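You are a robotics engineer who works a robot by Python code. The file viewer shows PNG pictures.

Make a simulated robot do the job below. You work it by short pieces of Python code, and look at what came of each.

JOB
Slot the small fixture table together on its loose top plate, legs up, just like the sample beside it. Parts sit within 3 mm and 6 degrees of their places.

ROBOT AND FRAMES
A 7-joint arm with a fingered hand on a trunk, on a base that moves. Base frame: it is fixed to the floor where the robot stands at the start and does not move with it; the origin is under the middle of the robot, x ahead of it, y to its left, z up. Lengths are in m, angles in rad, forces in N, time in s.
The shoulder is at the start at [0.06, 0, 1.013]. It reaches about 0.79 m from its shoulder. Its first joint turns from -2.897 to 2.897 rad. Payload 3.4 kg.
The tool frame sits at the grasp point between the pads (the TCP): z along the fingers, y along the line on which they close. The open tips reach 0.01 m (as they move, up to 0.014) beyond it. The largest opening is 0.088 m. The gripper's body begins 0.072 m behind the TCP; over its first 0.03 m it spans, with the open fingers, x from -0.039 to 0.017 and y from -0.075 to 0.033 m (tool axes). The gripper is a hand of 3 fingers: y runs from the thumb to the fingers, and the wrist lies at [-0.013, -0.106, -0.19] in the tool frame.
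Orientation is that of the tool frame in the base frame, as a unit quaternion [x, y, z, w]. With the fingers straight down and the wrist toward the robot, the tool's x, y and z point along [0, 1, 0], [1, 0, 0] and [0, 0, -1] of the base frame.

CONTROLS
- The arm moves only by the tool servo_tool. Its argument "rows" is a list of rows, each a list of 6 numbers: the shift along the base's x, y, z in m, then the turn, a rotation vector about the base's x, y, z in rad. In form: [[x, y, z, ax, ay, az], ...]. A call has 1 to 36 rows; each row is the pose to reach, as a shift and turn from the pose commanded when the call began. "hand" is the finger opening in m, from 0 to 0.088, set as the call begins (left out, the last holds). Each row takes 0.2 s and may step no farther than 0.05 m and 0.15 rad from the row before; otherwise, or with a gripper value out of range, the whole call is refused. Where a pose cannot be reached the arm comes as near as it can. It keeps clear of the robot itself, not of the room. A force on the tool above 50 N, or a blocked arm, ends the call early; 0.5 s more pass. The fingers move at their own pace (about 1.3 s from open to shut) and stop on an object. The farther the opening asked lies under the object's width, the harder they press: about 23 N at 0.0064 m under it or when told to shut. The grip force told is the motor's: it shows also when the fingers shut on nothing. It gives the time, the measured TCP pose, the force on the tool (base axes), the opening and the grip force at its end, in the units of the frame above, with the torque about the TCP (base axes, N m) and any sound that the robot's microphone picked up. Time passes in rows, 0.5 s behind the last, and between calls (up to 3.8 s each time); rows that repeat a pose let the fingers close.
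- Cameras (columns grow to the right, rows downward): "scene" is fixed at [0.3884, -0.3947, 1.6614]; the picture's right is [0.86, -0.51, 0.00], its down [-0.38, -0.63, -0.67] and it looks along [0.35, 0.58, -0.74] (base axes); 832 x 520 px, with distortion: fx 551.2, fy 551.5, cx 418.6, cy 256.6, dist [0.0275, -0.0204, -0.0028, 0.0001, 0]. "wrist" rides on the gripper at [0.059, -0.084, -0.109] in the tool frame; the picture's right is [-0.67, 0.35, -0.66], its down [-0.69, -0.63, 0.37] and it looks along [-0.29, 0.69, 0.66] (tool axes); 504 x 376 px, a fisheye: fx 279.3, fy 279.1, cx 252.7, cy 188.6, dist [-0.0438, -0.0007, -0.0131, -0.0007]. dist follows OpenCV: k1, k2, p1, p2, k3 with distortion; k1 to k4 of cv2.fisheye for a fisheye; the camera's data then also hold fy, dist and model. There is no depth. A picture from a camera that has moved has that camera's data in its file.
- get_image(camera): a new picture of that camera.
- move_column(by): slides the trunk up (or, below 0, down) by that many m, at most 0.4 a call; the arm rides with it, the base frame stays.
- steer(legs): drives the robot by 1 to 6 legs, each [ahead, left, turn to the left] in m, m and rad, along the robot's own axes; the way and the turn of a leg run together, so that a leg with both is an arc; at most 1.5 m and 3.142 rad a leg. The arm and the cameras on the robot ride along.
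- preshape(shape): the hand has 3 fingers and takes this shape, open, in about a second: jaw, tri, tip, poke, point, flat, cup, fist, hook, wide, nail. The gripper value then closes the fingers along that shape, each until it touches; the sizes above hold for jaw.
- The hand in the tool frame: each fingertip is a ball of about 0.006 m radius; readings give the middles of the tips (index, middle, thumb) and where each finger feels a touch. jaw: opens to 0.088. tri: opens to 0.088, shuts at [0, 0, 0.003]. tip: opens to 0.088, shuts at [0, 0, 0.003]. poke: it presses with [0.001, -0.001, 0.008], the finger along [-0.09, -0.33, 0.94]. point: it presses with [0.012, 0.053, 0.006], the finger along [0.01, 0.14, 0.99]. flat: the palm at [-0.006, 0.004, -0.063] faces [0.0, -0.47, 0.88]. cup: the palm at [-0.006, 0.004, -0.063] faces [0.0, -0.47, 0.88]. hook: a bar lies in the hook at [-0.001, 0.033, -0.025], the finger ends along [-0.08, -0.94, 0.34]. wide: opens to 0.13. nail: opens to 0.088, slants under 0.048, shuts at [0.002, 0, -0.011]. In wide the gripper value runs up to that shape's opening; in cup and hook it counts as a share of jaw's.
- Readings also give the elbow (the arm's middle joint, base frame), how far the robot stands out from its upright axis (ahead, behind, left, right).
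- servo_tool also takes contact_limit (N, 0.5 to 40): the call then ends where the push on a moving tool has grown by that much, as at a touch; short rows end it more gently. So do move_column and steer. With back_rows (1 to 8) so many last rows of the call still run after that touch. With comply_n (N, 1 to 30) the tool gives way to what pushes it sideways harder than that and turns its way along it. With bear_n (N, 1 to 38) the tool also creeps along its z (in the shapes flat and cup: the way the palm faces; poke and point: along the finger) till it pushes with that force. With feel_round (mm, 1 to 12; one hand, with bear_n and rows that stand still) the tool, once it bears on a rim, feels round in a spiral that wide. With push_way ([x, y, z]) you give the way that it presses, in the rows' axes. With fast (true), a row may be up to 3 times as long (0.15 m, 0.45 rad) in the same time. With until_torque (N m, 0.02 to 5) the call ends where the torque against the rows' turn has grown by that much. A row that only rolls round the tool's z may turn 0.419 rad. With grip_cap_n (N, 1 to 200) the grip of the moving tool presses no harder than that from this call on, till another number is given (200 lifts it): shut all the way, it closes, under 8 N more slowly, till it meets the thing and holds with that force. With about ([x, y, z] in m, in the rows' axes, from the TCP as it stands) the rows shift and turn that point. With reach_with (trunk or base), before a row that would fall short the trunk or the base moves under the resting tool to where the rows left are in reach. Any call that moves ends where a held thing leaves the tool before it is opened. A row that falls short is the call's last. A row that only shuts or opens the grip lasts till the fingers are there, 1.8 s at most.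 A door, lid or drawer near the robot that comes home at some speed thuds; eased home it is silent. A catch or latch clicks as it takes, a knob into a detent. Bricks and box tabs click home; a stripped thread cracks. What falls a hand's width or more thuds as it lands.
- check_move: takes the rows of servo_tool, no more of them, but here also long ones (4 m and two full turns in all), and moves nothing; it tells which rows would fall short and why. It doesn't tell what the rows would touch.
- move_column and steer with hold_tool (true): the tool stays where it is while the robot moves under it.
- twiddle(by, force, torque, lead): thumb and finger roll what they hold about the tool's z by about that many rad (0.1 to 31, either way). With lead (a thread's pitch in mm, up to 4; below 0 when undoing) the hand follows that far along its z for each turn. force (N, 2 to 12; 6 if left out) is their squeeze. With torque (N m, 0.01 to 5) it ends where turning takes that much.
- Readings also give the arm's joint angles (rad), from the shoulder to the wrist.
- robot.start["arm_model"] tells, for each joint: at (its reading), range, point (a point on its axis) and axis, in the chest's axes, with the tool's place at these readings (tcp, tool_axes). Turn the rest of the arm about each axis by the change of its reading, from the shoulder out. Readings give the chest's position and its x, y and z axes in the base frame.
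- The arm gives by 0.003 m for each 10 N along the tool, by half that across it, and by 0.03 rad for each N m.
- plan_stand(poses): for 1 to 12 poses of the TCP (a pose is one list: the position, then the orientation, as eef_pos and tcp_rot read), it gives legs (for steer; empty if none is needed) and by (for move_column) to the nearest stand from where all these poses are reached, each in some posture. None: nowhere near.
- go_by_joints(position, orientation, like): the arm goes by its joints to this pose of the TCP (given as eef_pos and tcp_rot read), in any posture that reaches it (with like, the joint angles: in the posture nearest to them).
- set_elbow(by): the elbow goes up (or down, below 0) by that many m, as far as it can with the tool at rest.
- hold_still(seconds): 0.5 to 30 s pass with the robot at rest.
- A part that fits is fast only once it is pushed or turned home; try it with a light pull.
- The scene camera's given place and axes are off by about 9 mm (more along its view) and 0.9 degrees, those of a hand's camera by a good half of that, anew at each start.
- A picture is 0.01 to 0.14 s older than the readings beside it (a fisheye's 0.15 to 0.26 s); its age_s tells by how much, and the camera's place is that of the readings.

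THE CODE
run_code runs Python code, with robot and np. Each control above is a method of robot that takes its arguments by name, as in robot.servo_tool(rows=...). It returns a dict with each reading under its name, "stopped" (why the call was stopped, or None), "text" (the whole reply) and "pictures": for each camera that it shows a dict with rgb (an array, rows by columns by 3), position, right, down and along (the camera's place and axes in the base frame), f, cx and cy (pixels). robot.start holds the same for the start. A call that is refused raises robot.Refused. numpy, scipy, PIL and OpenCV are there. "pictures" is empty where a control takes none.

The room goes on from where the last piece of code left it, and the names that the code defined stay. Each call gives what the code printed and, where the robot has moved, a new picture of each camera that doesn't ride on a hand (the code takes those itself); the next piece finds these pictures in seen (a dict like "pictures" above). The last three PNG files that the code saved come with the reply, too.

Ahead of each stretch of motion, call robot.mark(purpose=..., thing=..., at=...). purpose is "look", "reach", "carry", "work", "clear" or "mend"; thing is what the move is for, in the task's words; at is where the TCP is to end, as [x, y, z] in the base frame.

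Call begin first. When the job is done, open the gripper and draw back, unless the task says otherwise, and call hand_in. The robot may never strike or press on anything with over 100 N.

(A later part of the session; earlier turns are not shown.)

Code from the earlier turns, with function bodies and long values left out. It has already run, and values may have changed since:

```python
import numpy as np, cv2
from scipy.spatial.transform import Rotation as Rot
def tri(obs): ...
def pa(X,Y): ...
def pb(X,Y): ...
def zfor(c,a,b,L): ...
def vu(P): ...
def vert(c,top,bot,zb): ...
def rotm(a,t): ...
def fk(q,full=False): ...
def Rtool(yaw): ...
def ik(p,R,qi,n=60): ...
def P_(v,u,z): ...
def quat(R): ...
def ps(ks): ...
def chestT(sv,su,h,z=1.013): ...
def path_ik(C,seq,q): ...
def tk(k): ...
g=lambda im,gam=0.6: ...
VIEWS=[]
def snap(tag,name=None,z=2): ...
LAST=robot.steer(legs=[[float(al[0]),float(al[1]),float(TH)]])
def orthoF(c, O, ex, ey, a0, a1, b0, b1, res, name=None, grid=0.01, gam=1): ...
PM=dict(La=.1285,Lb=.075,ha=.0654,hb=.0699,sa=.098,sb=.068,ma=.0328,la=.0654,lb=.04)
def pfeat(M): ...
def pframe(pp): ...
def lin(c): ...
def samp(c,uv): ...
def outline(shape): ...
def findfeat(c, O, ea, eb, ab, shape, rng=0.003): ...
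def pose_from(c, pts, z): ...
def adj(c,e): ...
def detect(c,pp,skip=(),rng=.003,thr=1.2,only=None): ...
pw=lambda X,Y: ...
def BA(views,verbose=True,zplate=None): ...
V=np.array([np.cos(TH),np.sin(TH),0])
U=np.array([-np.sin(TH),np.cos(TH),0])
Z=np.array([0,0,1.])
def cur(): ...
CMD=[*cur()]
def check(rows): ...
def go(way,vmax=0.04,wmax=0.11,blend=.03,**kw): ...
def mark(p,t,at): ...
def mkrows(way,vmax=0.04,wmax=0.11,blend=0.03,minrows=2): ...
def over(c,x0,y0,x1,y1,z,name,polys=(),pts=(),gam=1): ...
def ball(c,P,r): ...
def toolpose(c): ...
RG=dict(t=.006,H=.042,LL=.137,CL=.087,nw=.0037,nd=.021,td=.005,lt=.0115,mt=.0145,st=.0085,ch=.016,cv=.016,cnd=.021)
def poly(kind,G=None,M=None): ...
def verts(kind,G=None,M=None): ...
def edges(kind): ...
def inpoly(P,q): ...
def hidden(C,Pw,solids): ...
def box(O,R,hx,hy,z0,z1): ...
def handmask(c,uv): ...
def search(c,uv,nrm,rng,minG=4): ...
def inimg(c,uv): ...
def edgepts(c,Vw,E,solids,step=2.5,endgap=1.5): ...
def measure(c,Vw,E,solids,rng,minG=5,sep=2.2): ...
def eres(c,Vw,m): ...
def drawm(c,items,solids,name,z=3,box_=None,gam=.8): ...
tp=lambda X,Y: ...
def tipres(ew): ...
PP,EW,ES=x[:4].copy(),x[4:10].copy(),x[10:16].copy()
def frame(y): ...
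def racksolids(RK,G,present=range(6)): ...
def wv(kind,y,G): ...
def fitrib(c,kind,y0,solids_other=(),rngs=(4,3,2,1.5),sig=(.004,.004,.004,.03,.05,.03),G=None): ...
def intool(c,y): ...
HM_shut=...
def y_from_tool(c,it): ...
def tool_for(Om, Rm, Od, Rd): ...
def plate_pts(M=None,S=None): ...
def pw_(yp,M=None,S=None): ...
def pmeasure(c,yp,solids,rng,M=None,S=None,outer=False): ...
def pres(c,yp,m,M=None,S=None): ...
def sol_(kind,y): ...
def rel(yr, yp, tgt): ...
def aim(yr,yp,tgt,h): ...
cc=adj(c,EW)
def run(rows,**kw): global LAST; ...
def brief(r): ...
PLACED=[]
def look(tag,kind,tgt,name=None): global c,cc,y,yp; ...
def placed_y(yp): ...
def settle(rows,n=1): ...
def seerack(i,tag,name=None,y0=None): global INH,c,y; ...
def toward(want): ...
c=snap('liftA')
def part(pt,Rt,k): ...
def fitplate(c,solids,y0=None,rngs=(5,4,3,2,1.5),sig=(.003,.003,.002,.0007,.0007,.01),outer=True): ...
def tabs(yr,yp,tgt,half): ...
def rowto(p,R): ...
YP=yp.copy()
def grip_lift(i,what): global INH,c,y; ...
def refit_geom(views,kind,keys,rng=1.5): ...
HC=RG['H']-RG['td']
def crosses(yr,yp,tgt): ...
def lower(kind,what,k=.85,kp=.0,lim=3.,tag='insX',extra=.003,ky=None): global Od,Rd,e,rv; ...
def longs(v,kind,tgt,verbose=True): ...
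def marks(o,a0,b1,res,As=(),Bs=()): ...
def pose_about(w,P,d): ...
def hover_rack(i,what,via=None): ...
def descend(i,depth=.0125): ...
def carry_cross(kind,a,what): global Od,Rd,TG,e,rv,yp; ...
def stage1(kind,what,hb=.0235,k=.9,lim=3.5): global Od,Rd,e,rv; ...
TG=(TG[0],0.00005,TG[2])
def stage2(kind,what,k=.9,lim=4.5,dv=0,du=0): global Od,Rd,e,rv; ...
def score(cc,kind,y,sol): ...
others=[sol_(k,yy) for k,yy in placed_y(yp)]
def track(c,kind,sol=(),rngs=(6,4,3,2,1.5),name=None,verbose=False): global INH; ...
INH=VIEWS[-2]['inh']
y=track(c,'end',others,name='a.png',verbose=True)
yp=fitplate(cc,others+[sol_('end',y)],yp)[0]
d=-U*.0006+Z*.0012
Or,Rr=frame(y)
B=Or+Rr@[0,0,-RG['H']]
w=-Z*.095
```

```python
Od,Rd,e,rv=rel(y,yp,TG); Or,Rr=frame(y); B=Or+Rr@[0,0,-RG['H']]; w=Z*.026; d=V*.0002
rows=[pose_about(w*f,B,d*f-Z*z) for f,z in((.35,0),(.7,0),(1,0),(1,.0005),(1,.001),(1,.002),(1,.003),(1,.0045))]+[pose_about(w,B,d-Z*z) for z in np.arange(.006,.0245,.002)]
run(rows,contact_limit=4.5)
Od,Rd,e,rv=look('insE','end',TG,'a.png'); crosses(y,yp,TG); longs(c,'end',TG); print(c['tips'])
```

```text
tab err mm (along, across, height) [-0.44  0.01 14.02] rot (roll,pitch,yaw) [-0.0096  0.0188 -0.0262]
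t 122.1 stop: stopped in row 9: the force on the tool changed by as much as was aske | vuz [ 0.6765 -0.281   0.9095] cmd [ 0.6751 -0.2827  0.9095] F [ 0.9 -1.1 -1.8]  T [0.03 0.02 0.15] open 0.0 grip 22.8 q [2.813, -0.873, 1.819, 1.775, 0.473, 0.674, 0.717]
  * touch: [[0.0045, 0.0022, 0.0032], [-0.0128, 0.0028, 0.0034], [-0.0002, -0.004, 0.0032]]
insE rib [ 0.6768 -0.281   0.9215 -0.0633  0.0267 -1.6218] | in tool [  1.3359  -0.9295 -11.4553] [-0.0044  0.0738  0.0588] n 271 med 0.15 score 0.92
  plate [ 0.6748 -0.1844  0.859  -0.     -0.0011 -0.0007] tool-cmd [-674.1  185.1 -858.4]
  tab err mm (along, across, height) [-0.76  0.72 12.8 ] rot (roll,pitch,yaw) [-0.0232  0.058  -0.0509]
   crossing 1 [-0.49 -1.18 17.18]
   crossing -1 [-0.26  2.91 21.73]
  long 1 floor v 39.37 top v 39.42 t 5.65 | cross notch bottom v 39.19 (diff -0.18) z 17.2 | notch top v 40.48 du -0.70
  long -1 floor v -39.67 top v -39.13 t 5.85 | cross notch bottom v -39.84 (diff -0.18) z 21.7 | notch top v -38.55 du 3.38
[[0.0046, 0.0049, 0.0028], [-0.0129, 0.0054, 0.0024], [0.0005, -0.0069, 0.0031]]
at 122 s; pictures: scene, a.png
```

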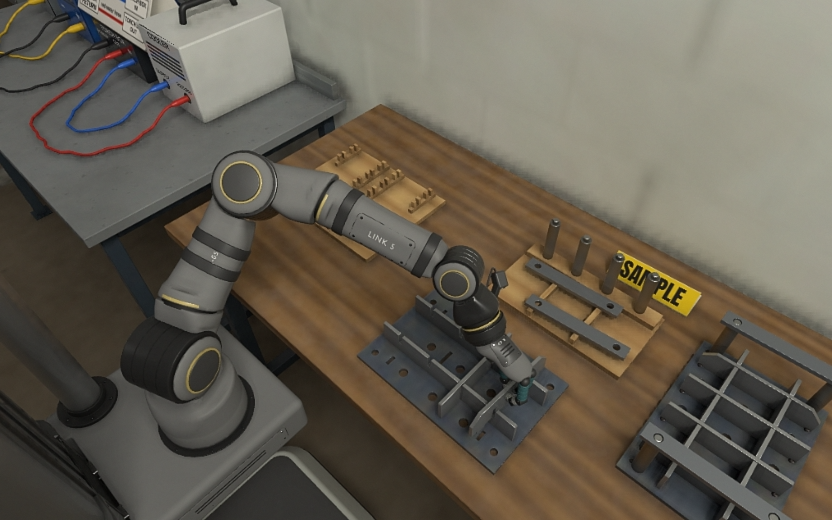

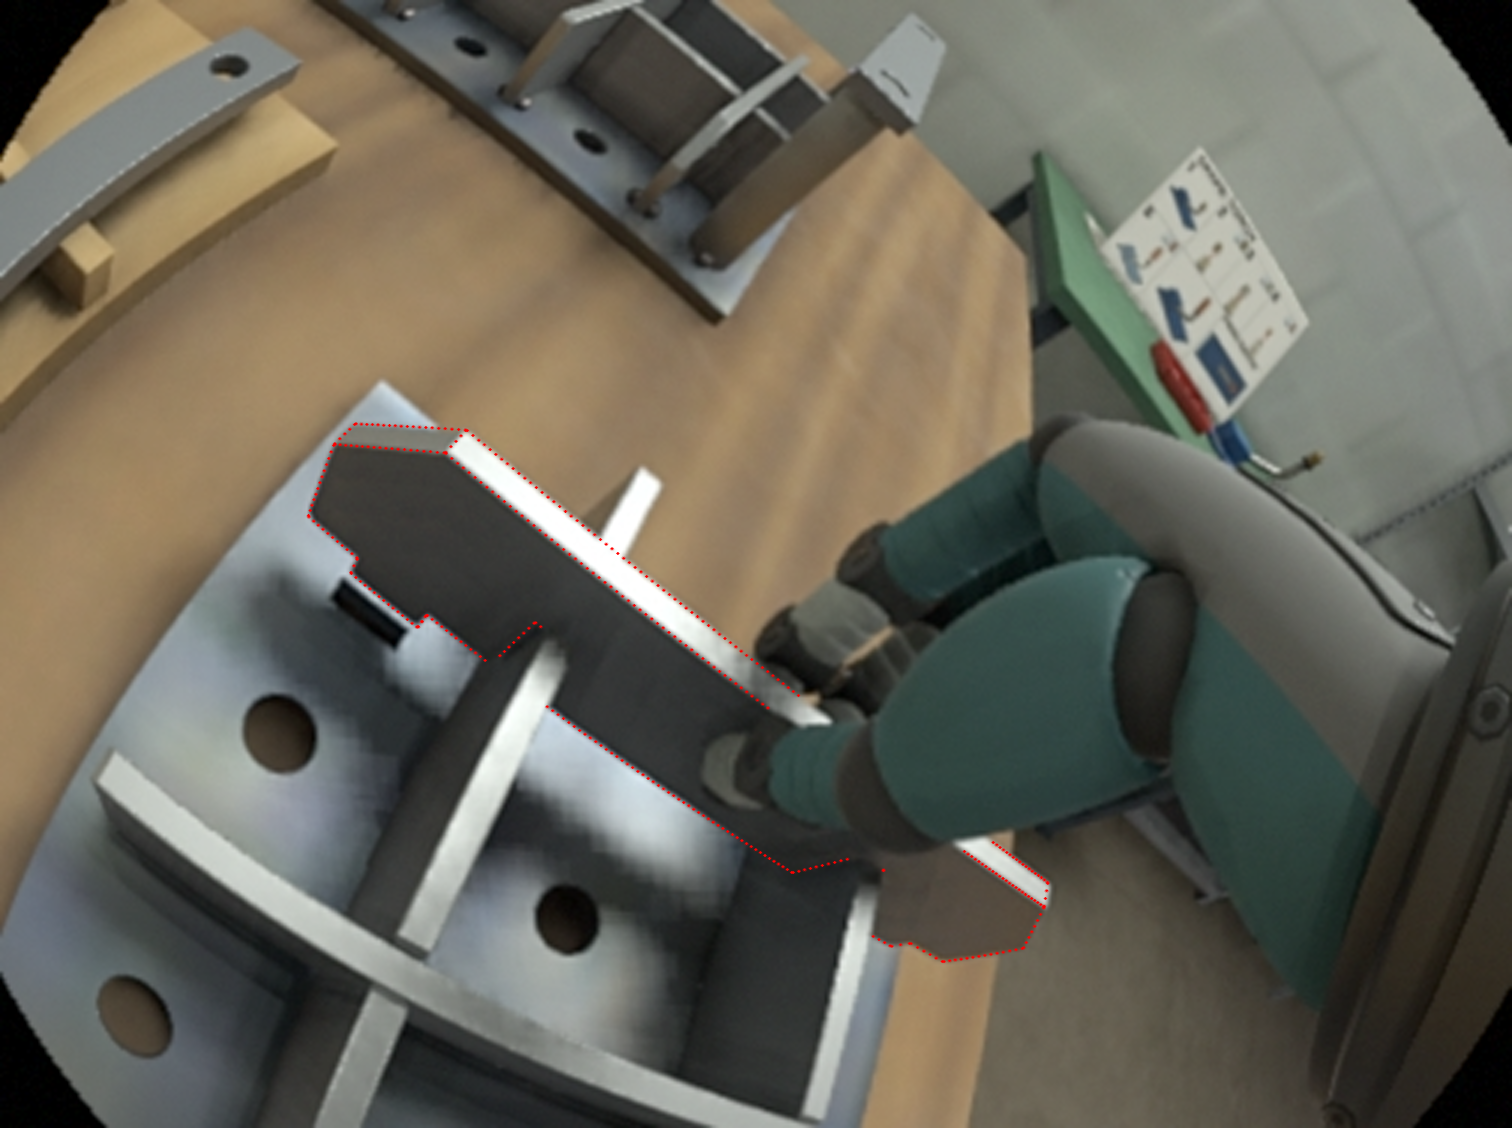

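```python
Od,Rd,e,rv=rel(y,yp,TG); Or,Rr=frame(y); B=Or+Rr@[0,0,-RG['H']]; w=Z*.075+Rd@[0,-.025,0]; d=-U*.0014+V*.0002+Z*.0003
run([pose_about(w*f,B,d*f+Z*.0005*(f<1)) for f in(.2,.4,.6,.8,1,1,1)])
Od,Rd,e,rv=look('adjE3','end',TG); crosses(y,yp,TG); longs(c,'end',TG); print(c['tips'])
```

```text
tab err mm (along, across, height) [-0.76  0.72 12.8 ] rot (roll,pitch,yaw) [-0.0232  0.058  -0.0509]
t 124.1 stop:  | vuz [ 0.6762 -0.2828  0.9105] cmd [ 0.6745 -0.2841  0.9098] F [-0.1  0.6 -3.6] mean T [-0.02 -0.01  0.02] open 0.0 grip 23.3 q [2.82, -0.806, 1.843, 1.819, 0.48, 0.6, 0.63]
  * touch: [[0.0043, 0.0019, 0.0029], [-0.0081, 0.0025, 0.0034], [-0.0009, -0.0034, 0.0026]]
adjE3 rib [ 0.6755 -0.2832  0.9211 -0.0226 -0.0205 -1.5769] | in tool [  0.5362  -0.677  -10.9782] [-0.0116  0.0421  0.0323] n 287 med 0.16 score 0.91
  plate [ 0.6754 -0.1848  0.8586 -0.     -0.0012  0.0017] tool-cmd [-674.6  184.9 -858.3]
  tab err mm (along, across, height) [-0.13 -1.3  12.69] rot (roll,pitch,yaw) [-0.0274  0.0025 -0.0079]
   crossing 1 [-0.12 -1.43 19.26]
   crossing -1 [-0.11 -0.8  19.46]
  long 1 floor v 39.40 top v 39.42 t 5.69 | cross notch bottom v 39.57 (diff 0.17) z 19.3 | notch top v 39.63 du -0.83
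  long -1 floor v -40.04 top v -40.05 t 5.82 | cross notch bottom v -39.70 (diff 0.34) z 19.5 | notch top v -39.64 du -0.20
[[0.0037, 0.0055, 0.0033], [-0.008, 0.0062, 0.0029], [-0.0005, -0.0064, 0.0021]]
at 124 s; pictures: scene
```

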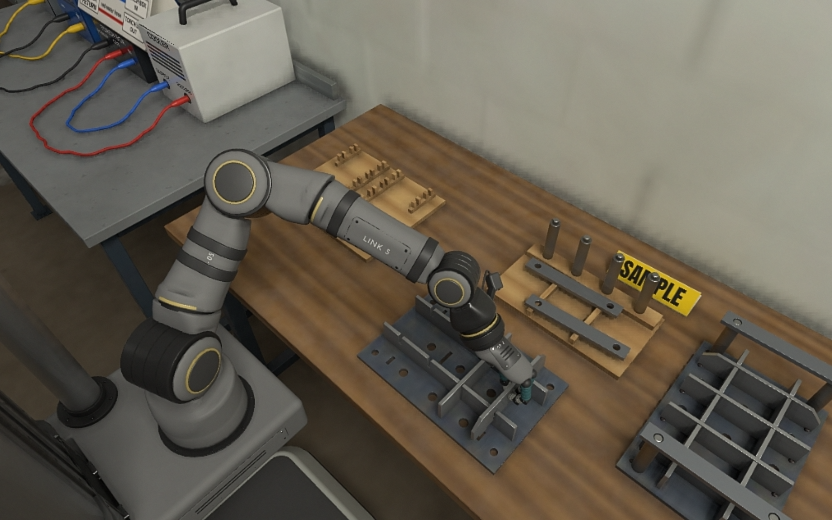

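```python
Od,Rd,e,rv=rel(y,yp,TG); Or,Rr=frame(y); B=Or+Rr@[0,0,-RG['cnd']]; w=Rd@[.022,0,0]; d=U*.0004
mark('work','first chamfered end rib',CMD[0]-Z*.02)
run([pose_about(w*min(1,z/.004),B,d*min(1,z/.004)-Z*z) for z in [.001,.002]+list(np.arange(.004,.0245,.002))],contact_limit=5)
Od,Rd,e,rv=look('insE2','end',TG,'a.png'); crosses(y,yp,TG); print(c['tips'])
```

```text
tab err mm (along, across, height) [-0.13 -1.3  12.69] rot (roll,pitch,yaw) [-0.0274  0.0025 -0.0079]
t 125.6 stop: stopped in row 5: the force on the tool changed by as much as was aske | vuz [ 0.6745 -0.2839  0.9081] cmd [ 0.6745 -0.284   0.9081] F [-2.5  1.5  0.7]  T [-0.01 -0.04  0.  ] open 0.0 grip 22.2 q [2.84, -0.796, 1.857, 1.815, 0.489, 0.604, 0.618]
  * touch: [[0.0051, 0.0021, 0.0032], [-0.0076, 0.0028, 0.0028], [0.0002, -0.003, 0.0022]]
insE2 rib [ 0.672  -0.2836  0.9184  0.0335 -0.0564 -1.5835] | in tool [ -0.8304  -0.6802 -11.4882] [-0.015  -0.0107  0.0286] n 276 med 0.14 score 0.93
  plate [ 0.6747 -0.1852  0.8577 -0.0001 -0.0012 -0.0012] tool-cmd [-675.7  184.8 -858.9]
  tab err mm (along, across, height) [ 0.24 -0.78 10.97] rot (roll,pitch,yaw) [-0.0145 -0.056  -0.012 ]
   crossing 1 [-0.2  -1.14 19.85]
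   crossing -1 [-0.07 -0.22 15.4 ]
[[0.0045, 0.0049, 0.0032], [-0.008, 0.0062, 0.0029], [-0.0001, -0.0065, 0.0029]]
at 126 s; pictures: scene, a.png
```

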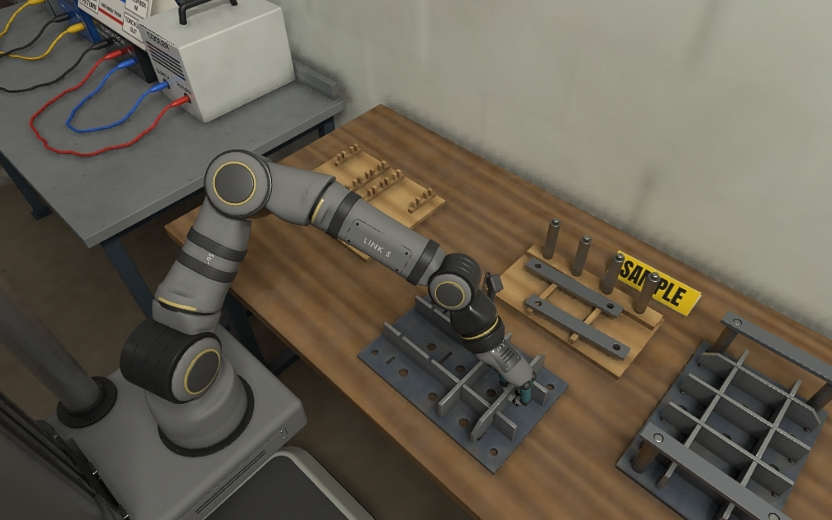

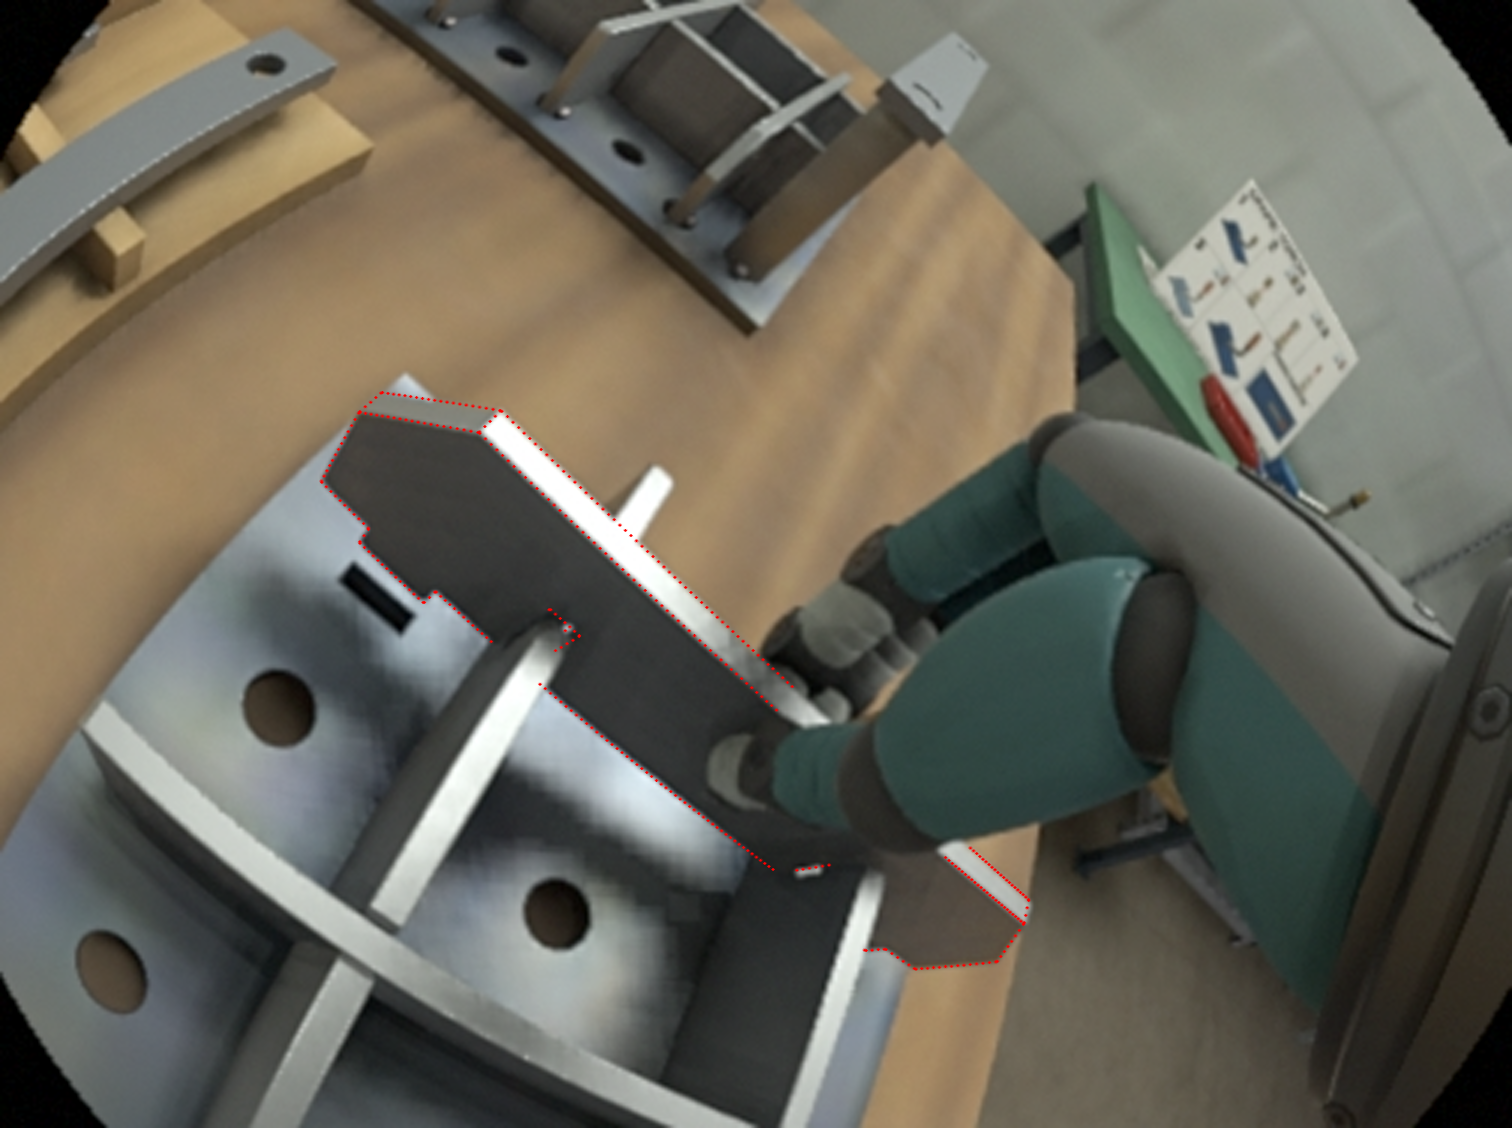

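```python
Od,Rd,e,rv=rel(y,yp,TG); Or,Rr=frame(y); N=Or+Rr@[-PM['lb'],0,-RG['H']]; w=Rd@[0,.03,.008]; d=-V*.0014+U*.0006
run([[*(Z*.0015+d*.4),0,0,0],[*(Z*.002+d*.7),0,0,0]]+[pose_about(w*f,N,d+Z*.002) for f in(.4,.8,1,1,1)])
Od,Rd,e,rv=look('adjE4','end',TG); crosses(y,yp,TG); longs(c,'end',TG); print(c['tips'])
```

```text
tab err mm (along, across, height) [ 0.24 -0.78 10.97] rot (roll,pitch,yaw) [-0.0145 -0.056  -0.012 ]
t 127.2 stop:  | vuz [ 0.6736 -0.2835  0.91  ] cmd [ 0.6742 -0.2831  0.9089] F [-0.7 -0.5 -0.7] mean T [-0.03 -0.01 -0.01] open 0.0 grip 22.7 q [2.845, -0.808, 1.857, 1.794, 0.475, 0.635, 0.613]
  * touch: [[0.0059, 0.0028, 0.0029], [-0.0085, 0.0034, 0.0024], [0.0004, -0.0028, 0.0031]]
adjE4 rib [ 0.6738 -0.282   0.9196  0.0289 -0.0283 -1.5859] | in tool [ -0.142   -0.4186 -11.0371] [-0.0053 -0.0196  0.0177] n 281 med 0.15 score 0.92
  plate [ 0.6754 -0.1833  0.8583 -0.0001 -0.0011 -0.0017] tool-cmd [-675.3  184.  -858.7]
  tab err mm (along, across, height) [ 0.26 -0.27 11.52] rot (roll,pitch,yaw) [ 0.0005 -0.0352 -0.0136]
   crossing 1 [-0.   -0.81 19.58]
   crossing -1 [ 0.05  0.27 16.79]
  long 1 floor v 39.57 top v 39.21 t 5.67 | cross notch bottom v 39.68 (diff 0.12) z 19.6 | notch top v 38.91 du -0.81
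  long -1 floor v -39.76 top v -39.72 t 5.86 | cross notch bottom v -39.53 (diff 0.23) z 16.8 | notch top v -40.31 du 0.26
[[0.0045, 0.0049, 0.0032], [-0.008, 0.0062, 0.0029], [-0.0001, -0.0065, 0.0029]]
at 127 s; pictures: scene
```

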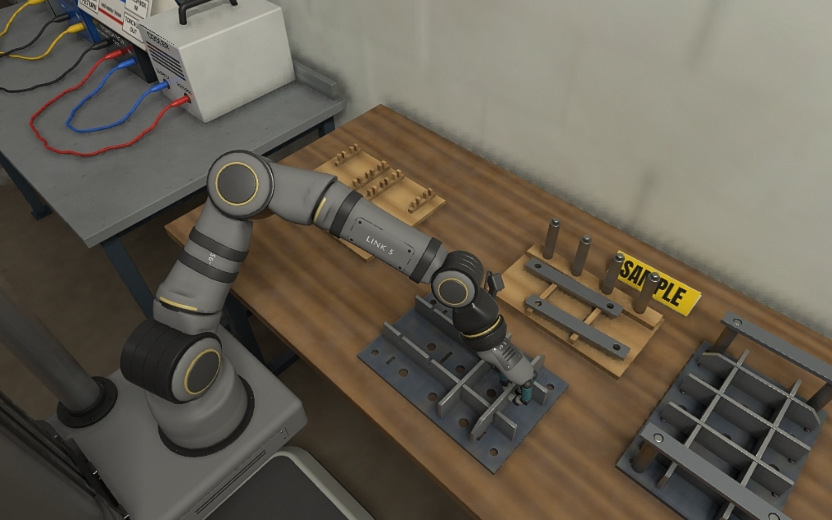

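```python
Od,Rd,e,rv=rel(y,yp,TG); Or,Rr=frame(y); N=Or+Rr@[-PM['lb'],0,-RG['H']]; w=Rd@[0,0,.015]; d=-V*.0006-U*.0003
run([[0,0,.0015,0,0,0],[0,0,.002,0,0,0]]+[pose_about(w*f,N,d*f+Z*.002) for f in(.5,1,1,1)])
Od,Rd,e,rv=look('adjE5','end',TG); crosses(y,yp,TG); longs(c,'end',TG); print(c['tips'])
```

```text
tab err mm (along, across, height) [ 0.26 -0.27 11.52] rot (roll,pitch,yaw) [ 0.0005 -0.0352 -0.0136]
t 128.5 stop:  | vuz [ 0.6748 -0.2836  0.9103] cmd [ 0.6736 -0.2828  0.9109] F [ 0.1 -0.3 -3.6] mean T [-0.    0.03  0.  ] open 0.0 grip 22.8 q [2.843, -0.796, 1.859, 1.798, 0.471, 0.625, 0.593]
  * touch: [[0.0052, 0.0026, 0.0031], [-0.0095, 0.0036, 0.0029], [0.0013, -0.0031, 0.0033]]
adjE5 rib [ 0.6751 -0.2836  0.9204  0.0155 -0.0033 -1.5823] | in tool [  0.5207  -0.0357 -10.6628] [0.001  0.0053 0.0034] n 289 med 0.13 score 0.91
  plate [ 0.6753 -0.1847  0.858  -0.     -0.0012  0.0012] tool-cmd [-674.2  184.  -859.2]
  tab err mm (along, across, height) [ 0.23 -0.06 12.6 ] rot (roll,pitch,yaw) [ 0.0078 -0.0108 -0.0127]
   crossing 1 [ 0.15 -0.62 19.7 ]
   crossing -1 [ 0.16  0.39 18.85]
  long 1 floor v 39.63 top v 39.73 t 5.72 | cross notch bottom v 39.84 (diff 0.21) z 19.7 | notch top v 39.60 du -0.79
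  long -1 floor v -39.78 top v -39.77 t 5.87 | cross notch bottom v -39.42 (diff 0.36) z 18.8 | notch top v -39.66 du 0.22
[[0.0045, 0.0056, 0.0034], [-0.0102, 0.0066, 0.0029], [0.0013, -0.006, 0.0032]]
at 129 s; pictures: scene
```

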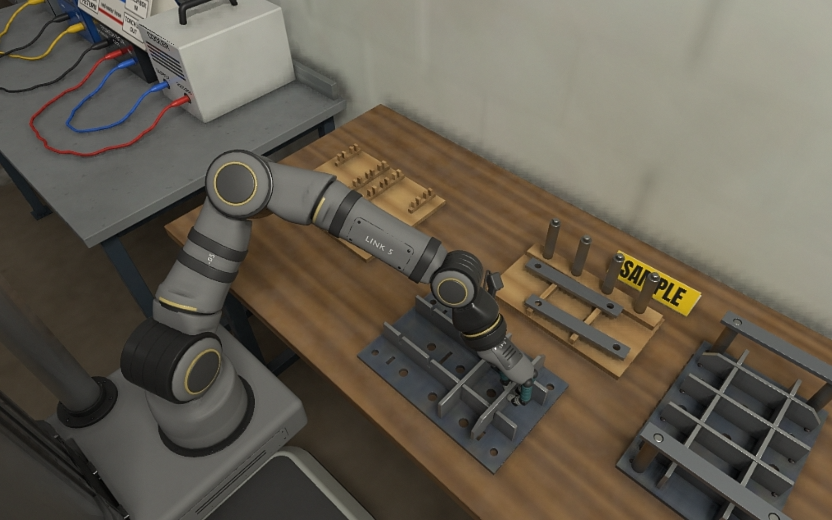

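```python
Od,Rd,e,rv=rel(y,yp,TG); Or,Rr=frame(y); B=Or+Rr@[0,0,-RG['H']]; w=Rd@[0,.015,.02]; d=-V*.0011+Z*.0005
run([pose_about(w*f,B,d*f) for f in(.5,1,1,1)])
Od,Rd,e,rv=look('adjE6','end',TG); crosses(y,yp,TG); longs(c,'end',TG); print(c['tips'])
```

```text
tab err mm (along, across, height) [ 0.23 -0.06 12.6 ] rot (roll,pitch,yaw) [ 0.0078 -0.0108 -0.0127]
t 129.4 stop:  | vuz [ 0.674  -0.2831  0.9107] cmd [ 0.673  -0.2828  0.9115] F [ 0.3 -0.7 -3.4] mean T [-0.02  0.01  0.03] open 0.0 grip 23.1 q [2.845, -0.787, 1.861, 1.799, 0.463, 0.623, 0.572]
  * touch: [[0.0051, 0.0032, 0.0026], [-0.0106, 0.0024, 0.0028], [0.0009, -0.0032, 0.0029]]
adjE6 rib [ 0.6744 -0.283   0.9206  0.023   0.0026 -1.5853] | in tool [  0.4975   0.123  -10.7243] [ 0.0091 -0.0103 -0.0189] n 297 med 0.14 score 0.91
  plate [ 0.6755 -0.184   0.8575 -0.     -0.0011 -0.0007] tool-cmd [-674.5  184.1 -859.2]
  tab err mm (along, across, height) [-0.48  0.23 13.24] rot (roll,pitch,yaw) [ 0.0162 -0.0118 -0.0139]
   crossing 1 [-0.57 -0.43 20.37]
   crossing -1 [-0.56  0.67 19.45]
  long 1 floor v 39.46 top v 39.14 t 5.67 | cross notch bottom v 39.12 (diff -0.34) z 20.4 | notch top v 38.86 du -0.79
  long -1 floor v -40.13 top v -40.38 t 5.88 | cross notch bottom v -40.14 (diff -0.02) z 19.4 | notch top v -40.41 du 0.32
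[[0.0045, 0.0056, 0.0034], [-0.0102, 0.0066, 0.0029], [0.0013, -0.006, 0.0032]]
at 130 s; pictures: scene
```

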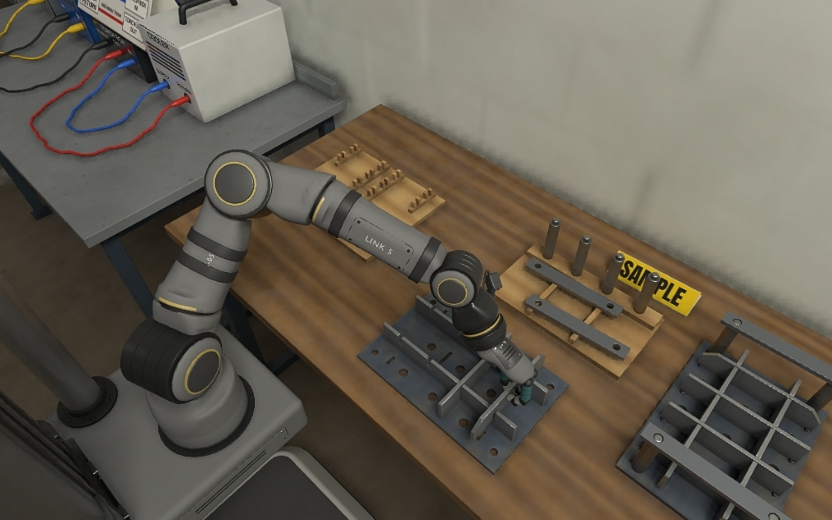

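```python
Od,Rd,e,rv=rel(y,yp,TG); Or,Rr=frame(y); B=Or+Rr@[0,0,-RG['H']]; w=Rd@[-.008,.012,.01]; d=V*.0004
run([pose_about(w*min(1,z/.002),B,d*min(1,z/.003)-Z*z) for z in [.0007,.0014,.0022,.003,.004,.005]+list(np.arange(.0065,.0255,.002))],contact_limit=5)
Od,Rd,e,rv=look('insE3','end',TG,'a.png'); crosses(y,yp,TG); longs(c,'end',TG); print(c['tips'])
```

```text
tab err mm (along, across, height) [-0.48  0.23 13.24] rot (roll,pitch,yaw) [ 0.0162 -0.0118 -0.0139]
t 132.8 stop: stopped in row 14: the force on the tool changed by as much as was ask | vuz [ 0.6744 -0.2816  0.898 ] cmd [ 0.6738 -0.2826  0.898 ] F [-0.4 -0.2 -0.6]  T [-0.03 -0.    0.01] open 0.0 grip 23.1 q [2.857, -0.817, 1.888, 1.803, 0.473, 0.602, 0.571]
  * touch: [[0.0044, 0.0028, 0.003], [-0.0087, 0.0023, 0.0024], [-0.0007, -0.003, 0.0032]]
insE3 rib [ 0.6742 -0.2824  0.9087  0.0185  0.0185 -1.5755] | in tool [  0.2175   0.1611 -11.2241] [ 0.0208 -0.0158 -0.0175] n 251 med 0.14 score 0.92
  plate [ 0.6746 -0.1838  0.8584  0.     -0.001  -0.001 ] tool-cmd [-674.6  184.2 -859. ]
  tab err mm (along, across, height) [-0.43  1.03  0.48] rot (roll,pitch,yaw) [ 0.0236  0.0011 -0.0038]
   crossing 1 [-0.42  0.72  7.11]
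   crossing -1 [-0.42  1.02  7.2 ]
  long 1 floor v 39.80 top v 39.80 t 5.73 | cross notch bottom v 39.27 (diff -0.53) z 7.1 | notch top v 39.29 du 0.20
  long -1 floor v -40.04 top v -40.02 t 6.01 | cross notch bottom v -40.01 (diff 0.03) z 7.2 | notch top v -39.98 du 0.50
[[0.0045, 0.0056, 0.0034], [-0.0089, 0.0072, 0.0031], [-0.0002, -0.0058, 0.0028]]
at 133 s; pictures: scene, a.png
```

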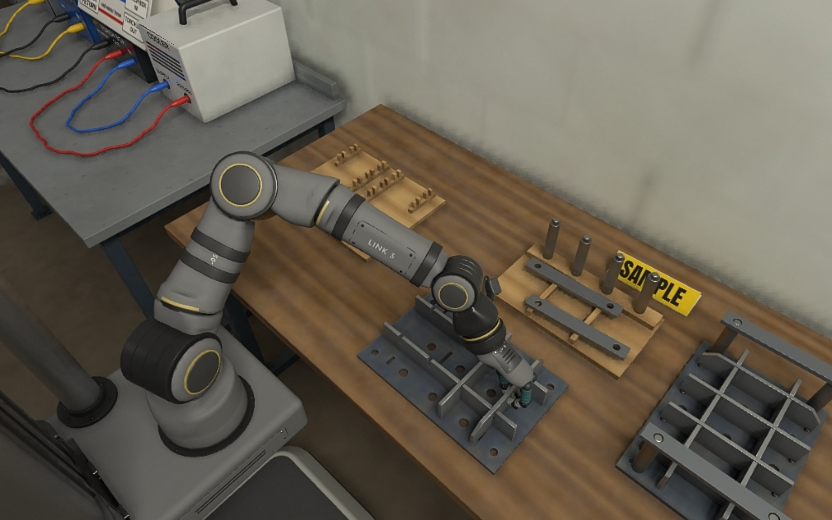

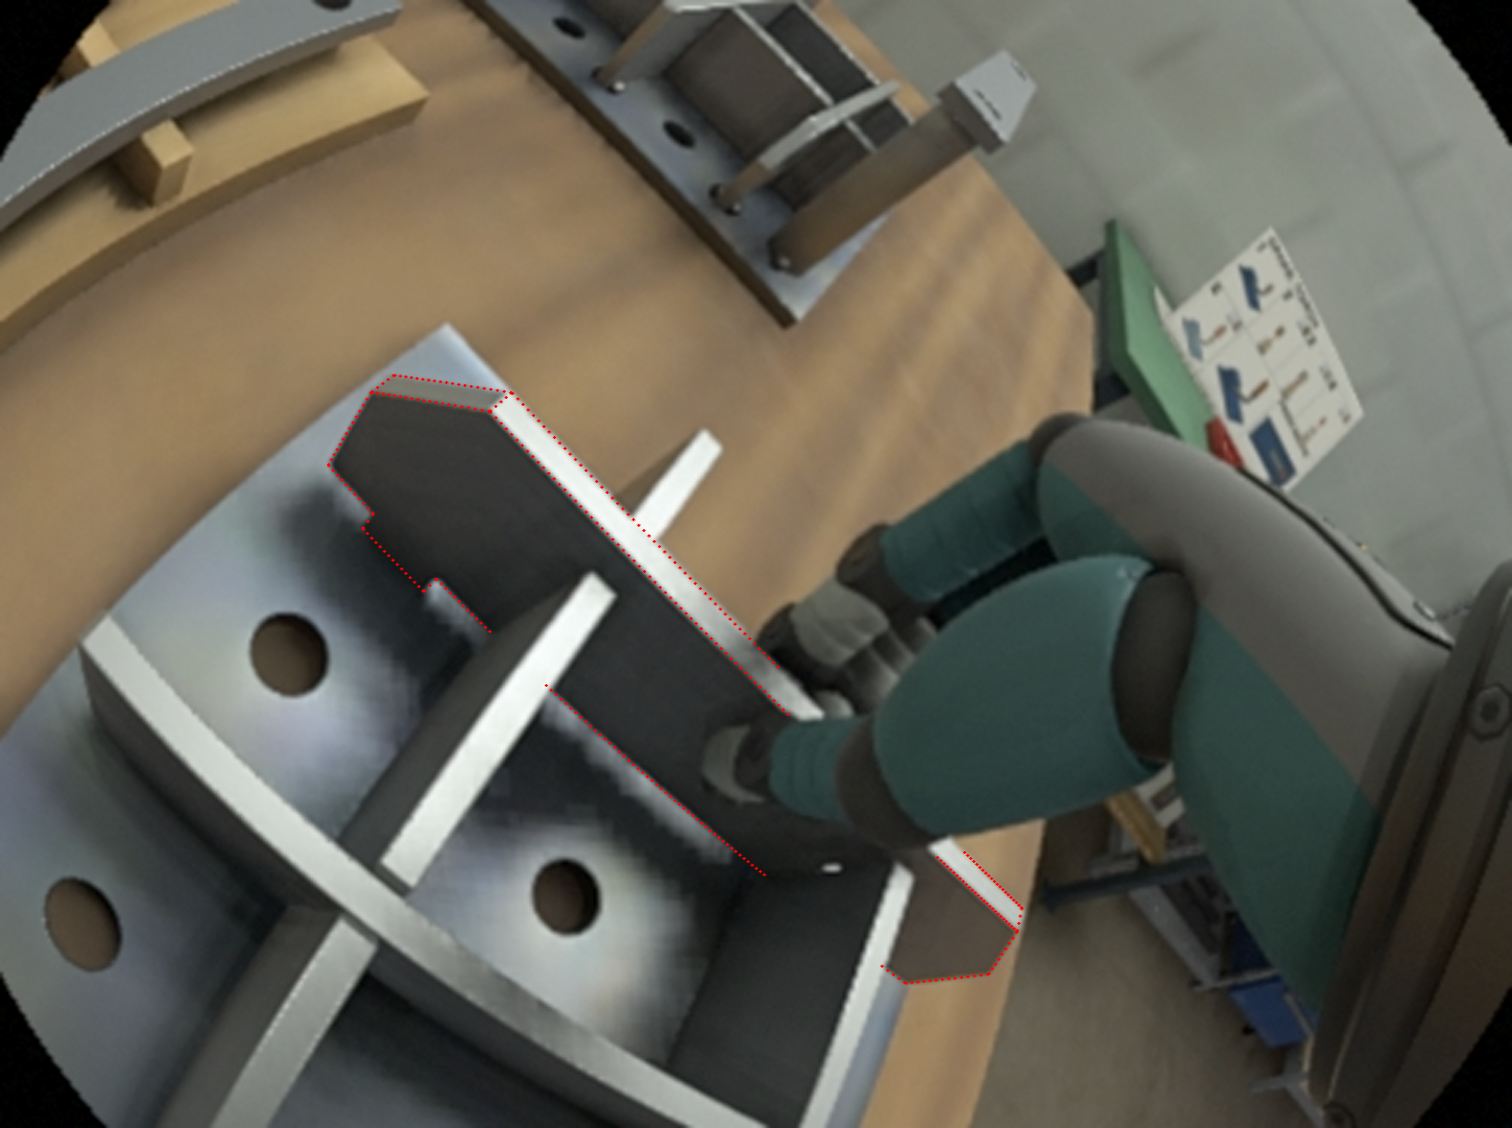

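```python
Od,Rd,e,rv=rel(y,yp,TG); Or,Rr=frame(y); Bt=Or+Rr@[0,0,-RG['H']-RG['td']]; w=Rd@[-.024,0,.003]; d=-U*.0011+V*.0003
run([[0,0,.0015,0,0,0]]+[pose_about(w*f,Bt,d*f+Z*.0018) for f in(.5,1,1,1)])
Od,Rd,e,rv=look('adjE7','end',TG); tabs(y,yp,TG,PM['sb'])
```

```text
tab err mm (along, across, height) [-0.43  1.03  0.48] rot (roll,pitch,yaw) [ 0.0236  0.0011 -0.0038]
t 133.8 stop:  | vuz [ 0.6744 -0.2829  0.8986] cmd [ 0.6741 -0.2828  0.8999] F [-0.3 -0.2 -3.2] mean T [0.01 0.02 0.04] open 0.0 grip 23.1 q [2.831, -0.826, 1.871, 1.822, 0.471, 0.574, 0.583]
  * touch: [[0.0051, 0.0032, 0.0025], [-0.0094, 0.0032, 0.0035], [0.0002, -0.0032, 0.0032]]
adjE7 rib [ 0.6742 -0.2829  0.9097  0.0034 -0.0064 -1.574 ] | in tool [  0.3429   0.388  -10.6464] [ 0.0232 -0.016  -0.0163] n 276 med 0.13 score 0.94
  plate [ 0.6749 -0.1845  0.859  -0.     -0.0011 -0.0014] tool-cmd [-675.   184.5 -859.8]
  tab err mm (along, across, height) [-0.23 -0.02  0.92] rot (roll,pitch,yaw) [-0.0019 -0.0051 -0.0018]
  tab err mm (along, across, height) [-0.23 -0.02  0.92] rot (roll,pitch,yaw) [-0.0019 -0.0051 -0.0018]
   tab 1 [-0.23 -0.15  1.27]
   tab -1 [-0.23  0.1   0.58]
at 134 s; pictures: scene
```

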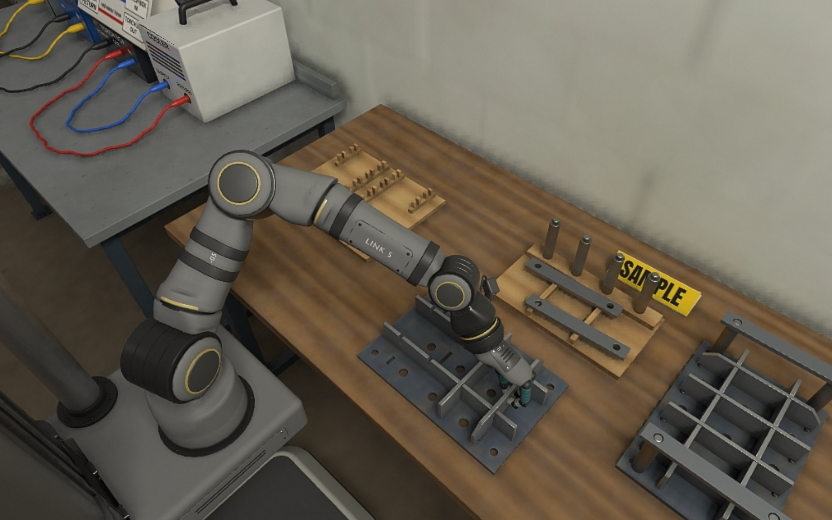

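```python
d=U*.0001+V*.0003
run([[*(d-Z*z),0,0,0] for z in(.0007,.0014,.0022,.003,.004,.0055,.007,.0085,.010,.0115,.0125)],contact_limit=6)
Od,Rd,e,rv=look('insE4','end',TG,'a.png'); tabs(y,yp,TG,PM['sb'])
```

```text
t 136.6 stop: stopped in row 11: the force on the tool changed by as much as was ask | vuz [ 0.6754 -0.2829  0.8913] cmd [ 0.6744 -0.2827  0.8913] F [-0.3 -0.  -1.8]  T [-0.01 -0.01 -0.05] open 0.0 grip 22.3 q [2.84, -0.84, 1.888, 1.827, 0.483, 0.557, 0.586]
  * touch: [[0.0051, 0.0032, 0.0036], [-0.0085, 0.003, 0.0034], [0.0002, -0.0033, 0.0037]]
insE4 rib [ 0.6746 -0.2831  0.9005 -0.0044  0.0071 -1.5794] | in tool [  0.1875   0.6646 -10.8825] [ 0.027  -0.0034 -0.0206] n 225 med 0.18 score 0.76
  plate [ 0.6747 -0.1845  0.8576 -0.0001 -0.001  -0.0014] tool-cmd [-674.7  184.4 -859.3]
  tab err mm (along, across, height) [-0.37 -0.15 -6.91] rot (roll,pitch,yaw) [ 0.0018  0.0083 -0.0072]
  tab err mm (along, across, height) [-0.37 -0.15 -6.91] rot (roll,pitch,yaw) [ 0.0018  0.0083 -0.0072]
   tab 1 [-0.37 -0.63 -7.47]
   tab -1 [-0.37  0.34 -6.35]
at 137 s; pictures: scene, a.png
```

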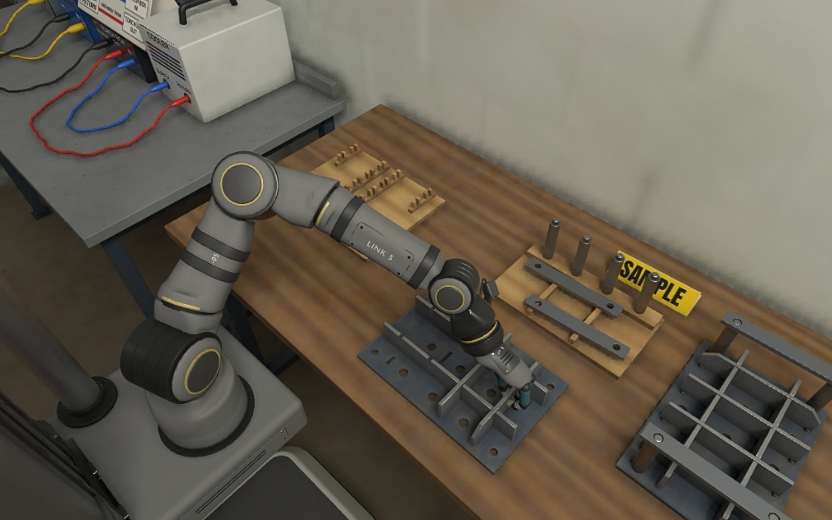

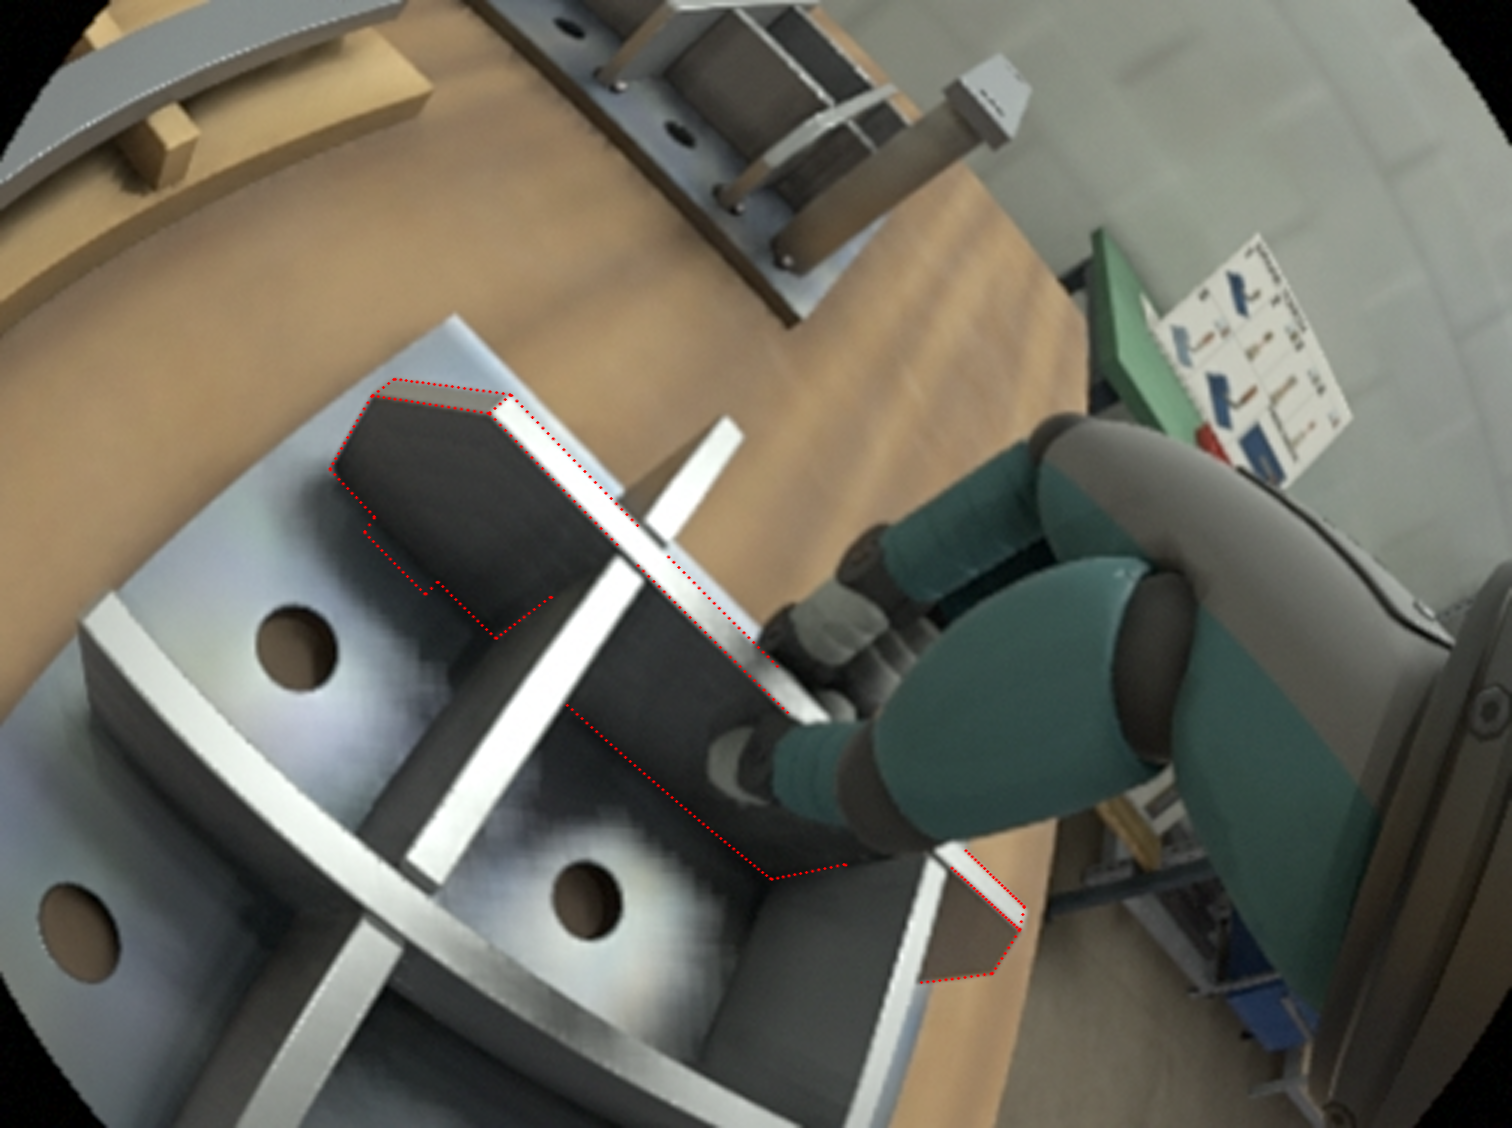

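```python
run([[0,0,-.0012,0,0,0],[0,0,-.002,0,0,0]])
mark('clear','first chamfered end rib',CMD[0]+Z*.05)
run([[0]*6],hand=0.012)
Od,Rd,e,rv=look('relE','end',TG)
PLACED.append(('end',TG))
hover_rack(4,'second square cross rib')
```

```text
t 137.3 stop:  | vuz [ 0.6754 -0.2829  0.8911] cmd [ 0.6744 -0.2827  0.8893] F [-0.7 -0.5  2.1]  T [ 0.02 -0.01 -0.06] open 0.0 grip 23.0 q [2.841, -0.84, 1.888, 1.827, 0.485, 0.555, 0.586]
  * touch: [[0.0053, 0.0034, 0.0034], [-0.0066, 0.0019, 0.0037], [-0.0001, -0.0031, 0.0029]]
t 139.3 stop:  | vuz [ 0.6751 -0.2826  0.8911] cmd [ 0.6744 -0.2827  0.8893] F [-0.1 -0.5 -0.1] mean T [0.03 0.01 0.  ] open 0.0096 grip 0.2 q [2.84, -0.838, 1.888, 1.829, 0.483, 0.555, 0.585]
relE rib [ 0.6749 -0.2829  0.9004 -0.0028  0.0081 -1.578 ] | in tool [  0.7388   0.7899 -10.9907] [ 0.0286 -0.0036 -0.0204] n 229 med 0.19 score 0.76
  plate [ 0.6748 -0.1845  0.8575 -0.0001 -0.001  -0.0011] tool-cmd [-675.1  184.7 -857.4]
  tab err mm (along, across, height) [-0.21  0.13 -6.95] rot (roll,pitch,yaw) [ 0.0034  0.008  -0.0061]
check: every row is in reach | fingertips at the last pose, as now bent (base frame): [[0.712, 0.473, 0.928], [0.715, 0.46, 0.928], [0.689, 0.462, 0.929]]
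t 143.4 stop:  | vuz [0.7992 0.265  0.9314] cmd [0.7982 0.2643 0.933 ] F [ 0.4  0.  -0.2] mean T [-0.    0.03 -0.01] open 0.0092 grip 0.0 q [1.799, -0.572, 2.042, 1.773, 0.452, 0.518, 0.162]
hov4 [ 0.7985  0.2672  0.914   0.0092 -0.0055  0.0025] in tool [ 0.6727  0.3282 18.018 ] [-0.017  -0.0085  0.0076] n 247 med 0.12
at 143 s; pictures: scene, a.png
```

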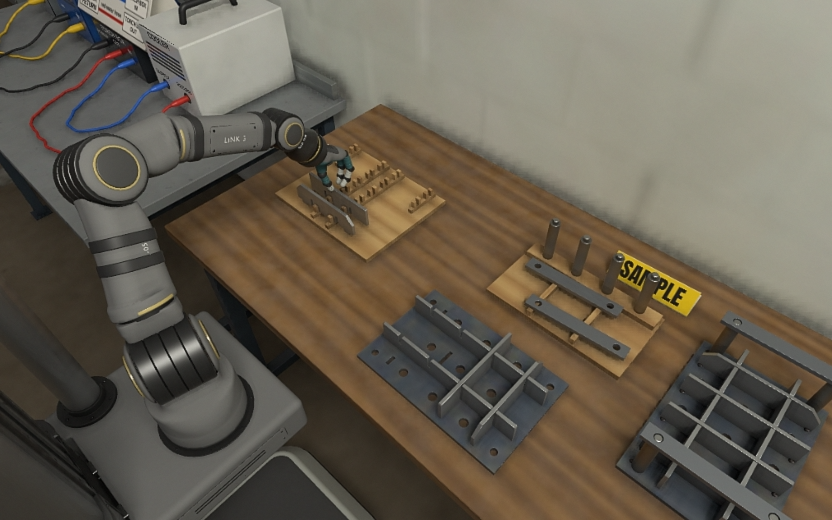

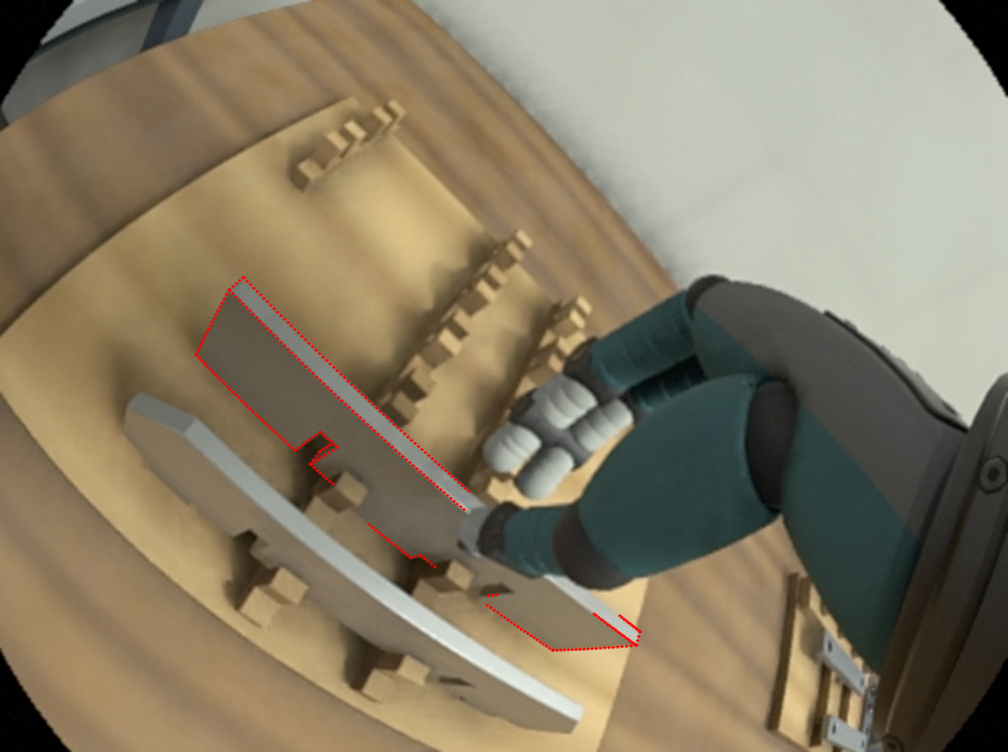

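```python
def carry_cross(kind,a,what):
    global TG,yp,Od,Rd,e,rv
    TG=(a-.0002,-.0001,-np.pi/2); yp=YP.copy(); pt,Rt=aim(y,yp,(TG[0],TG[1]+.0015,TG[2]+.02),HC+.005); mark('carry',what,pt); p0=CMD[0].copy()
    up=p0.copy(); up[2]=.985; pre=pt+U*.03+V*.01; pre[2]=.978
    rows=settle(mkrows([(up,CMD[1]),(pre,Rt),(pt+Z*.015,Rt),(pt,Rt)],vmax=.03,wmax=.1,blend=.025),3); print(len(rows)); r=check(rows)
    if 'every row' in r['text']:
        run(rows); Od,Rd,e,rv=look('hovX',kind,TG,'a.png'); crosses(y,yp,TG); longs(c,kind,TG)
if descend(4,.0135):
    grip_lift(4,'second square cross rib')
    if LAST['force'][2]<-2 and abs(INH[1][1])<.08: carry_cross('mid',PM['ma'],'second square cross rib')
```

```text
t 146.4 stop:  | vuz [0.7987 0.2671 0.8998] cmd [0.7981 0.2664 0.901 ] F [-0.  -0.1 -0.2] mean T [-0.01 -0.02 -0.01] open 0.0092 grip 0.0 q [1.84, -0.613, 2.112, 1.812, 0.503, 0.435, 0.141]
at4 [ 0.7994  0.2651  0.9149  0.003  -0.0036  0.0022] in tool [ -3.0635   0.398  -15.053 ] [-0.0127 -0.0018  0.0054] n 239 med 0.11
at 146 s; pictures: scene
```

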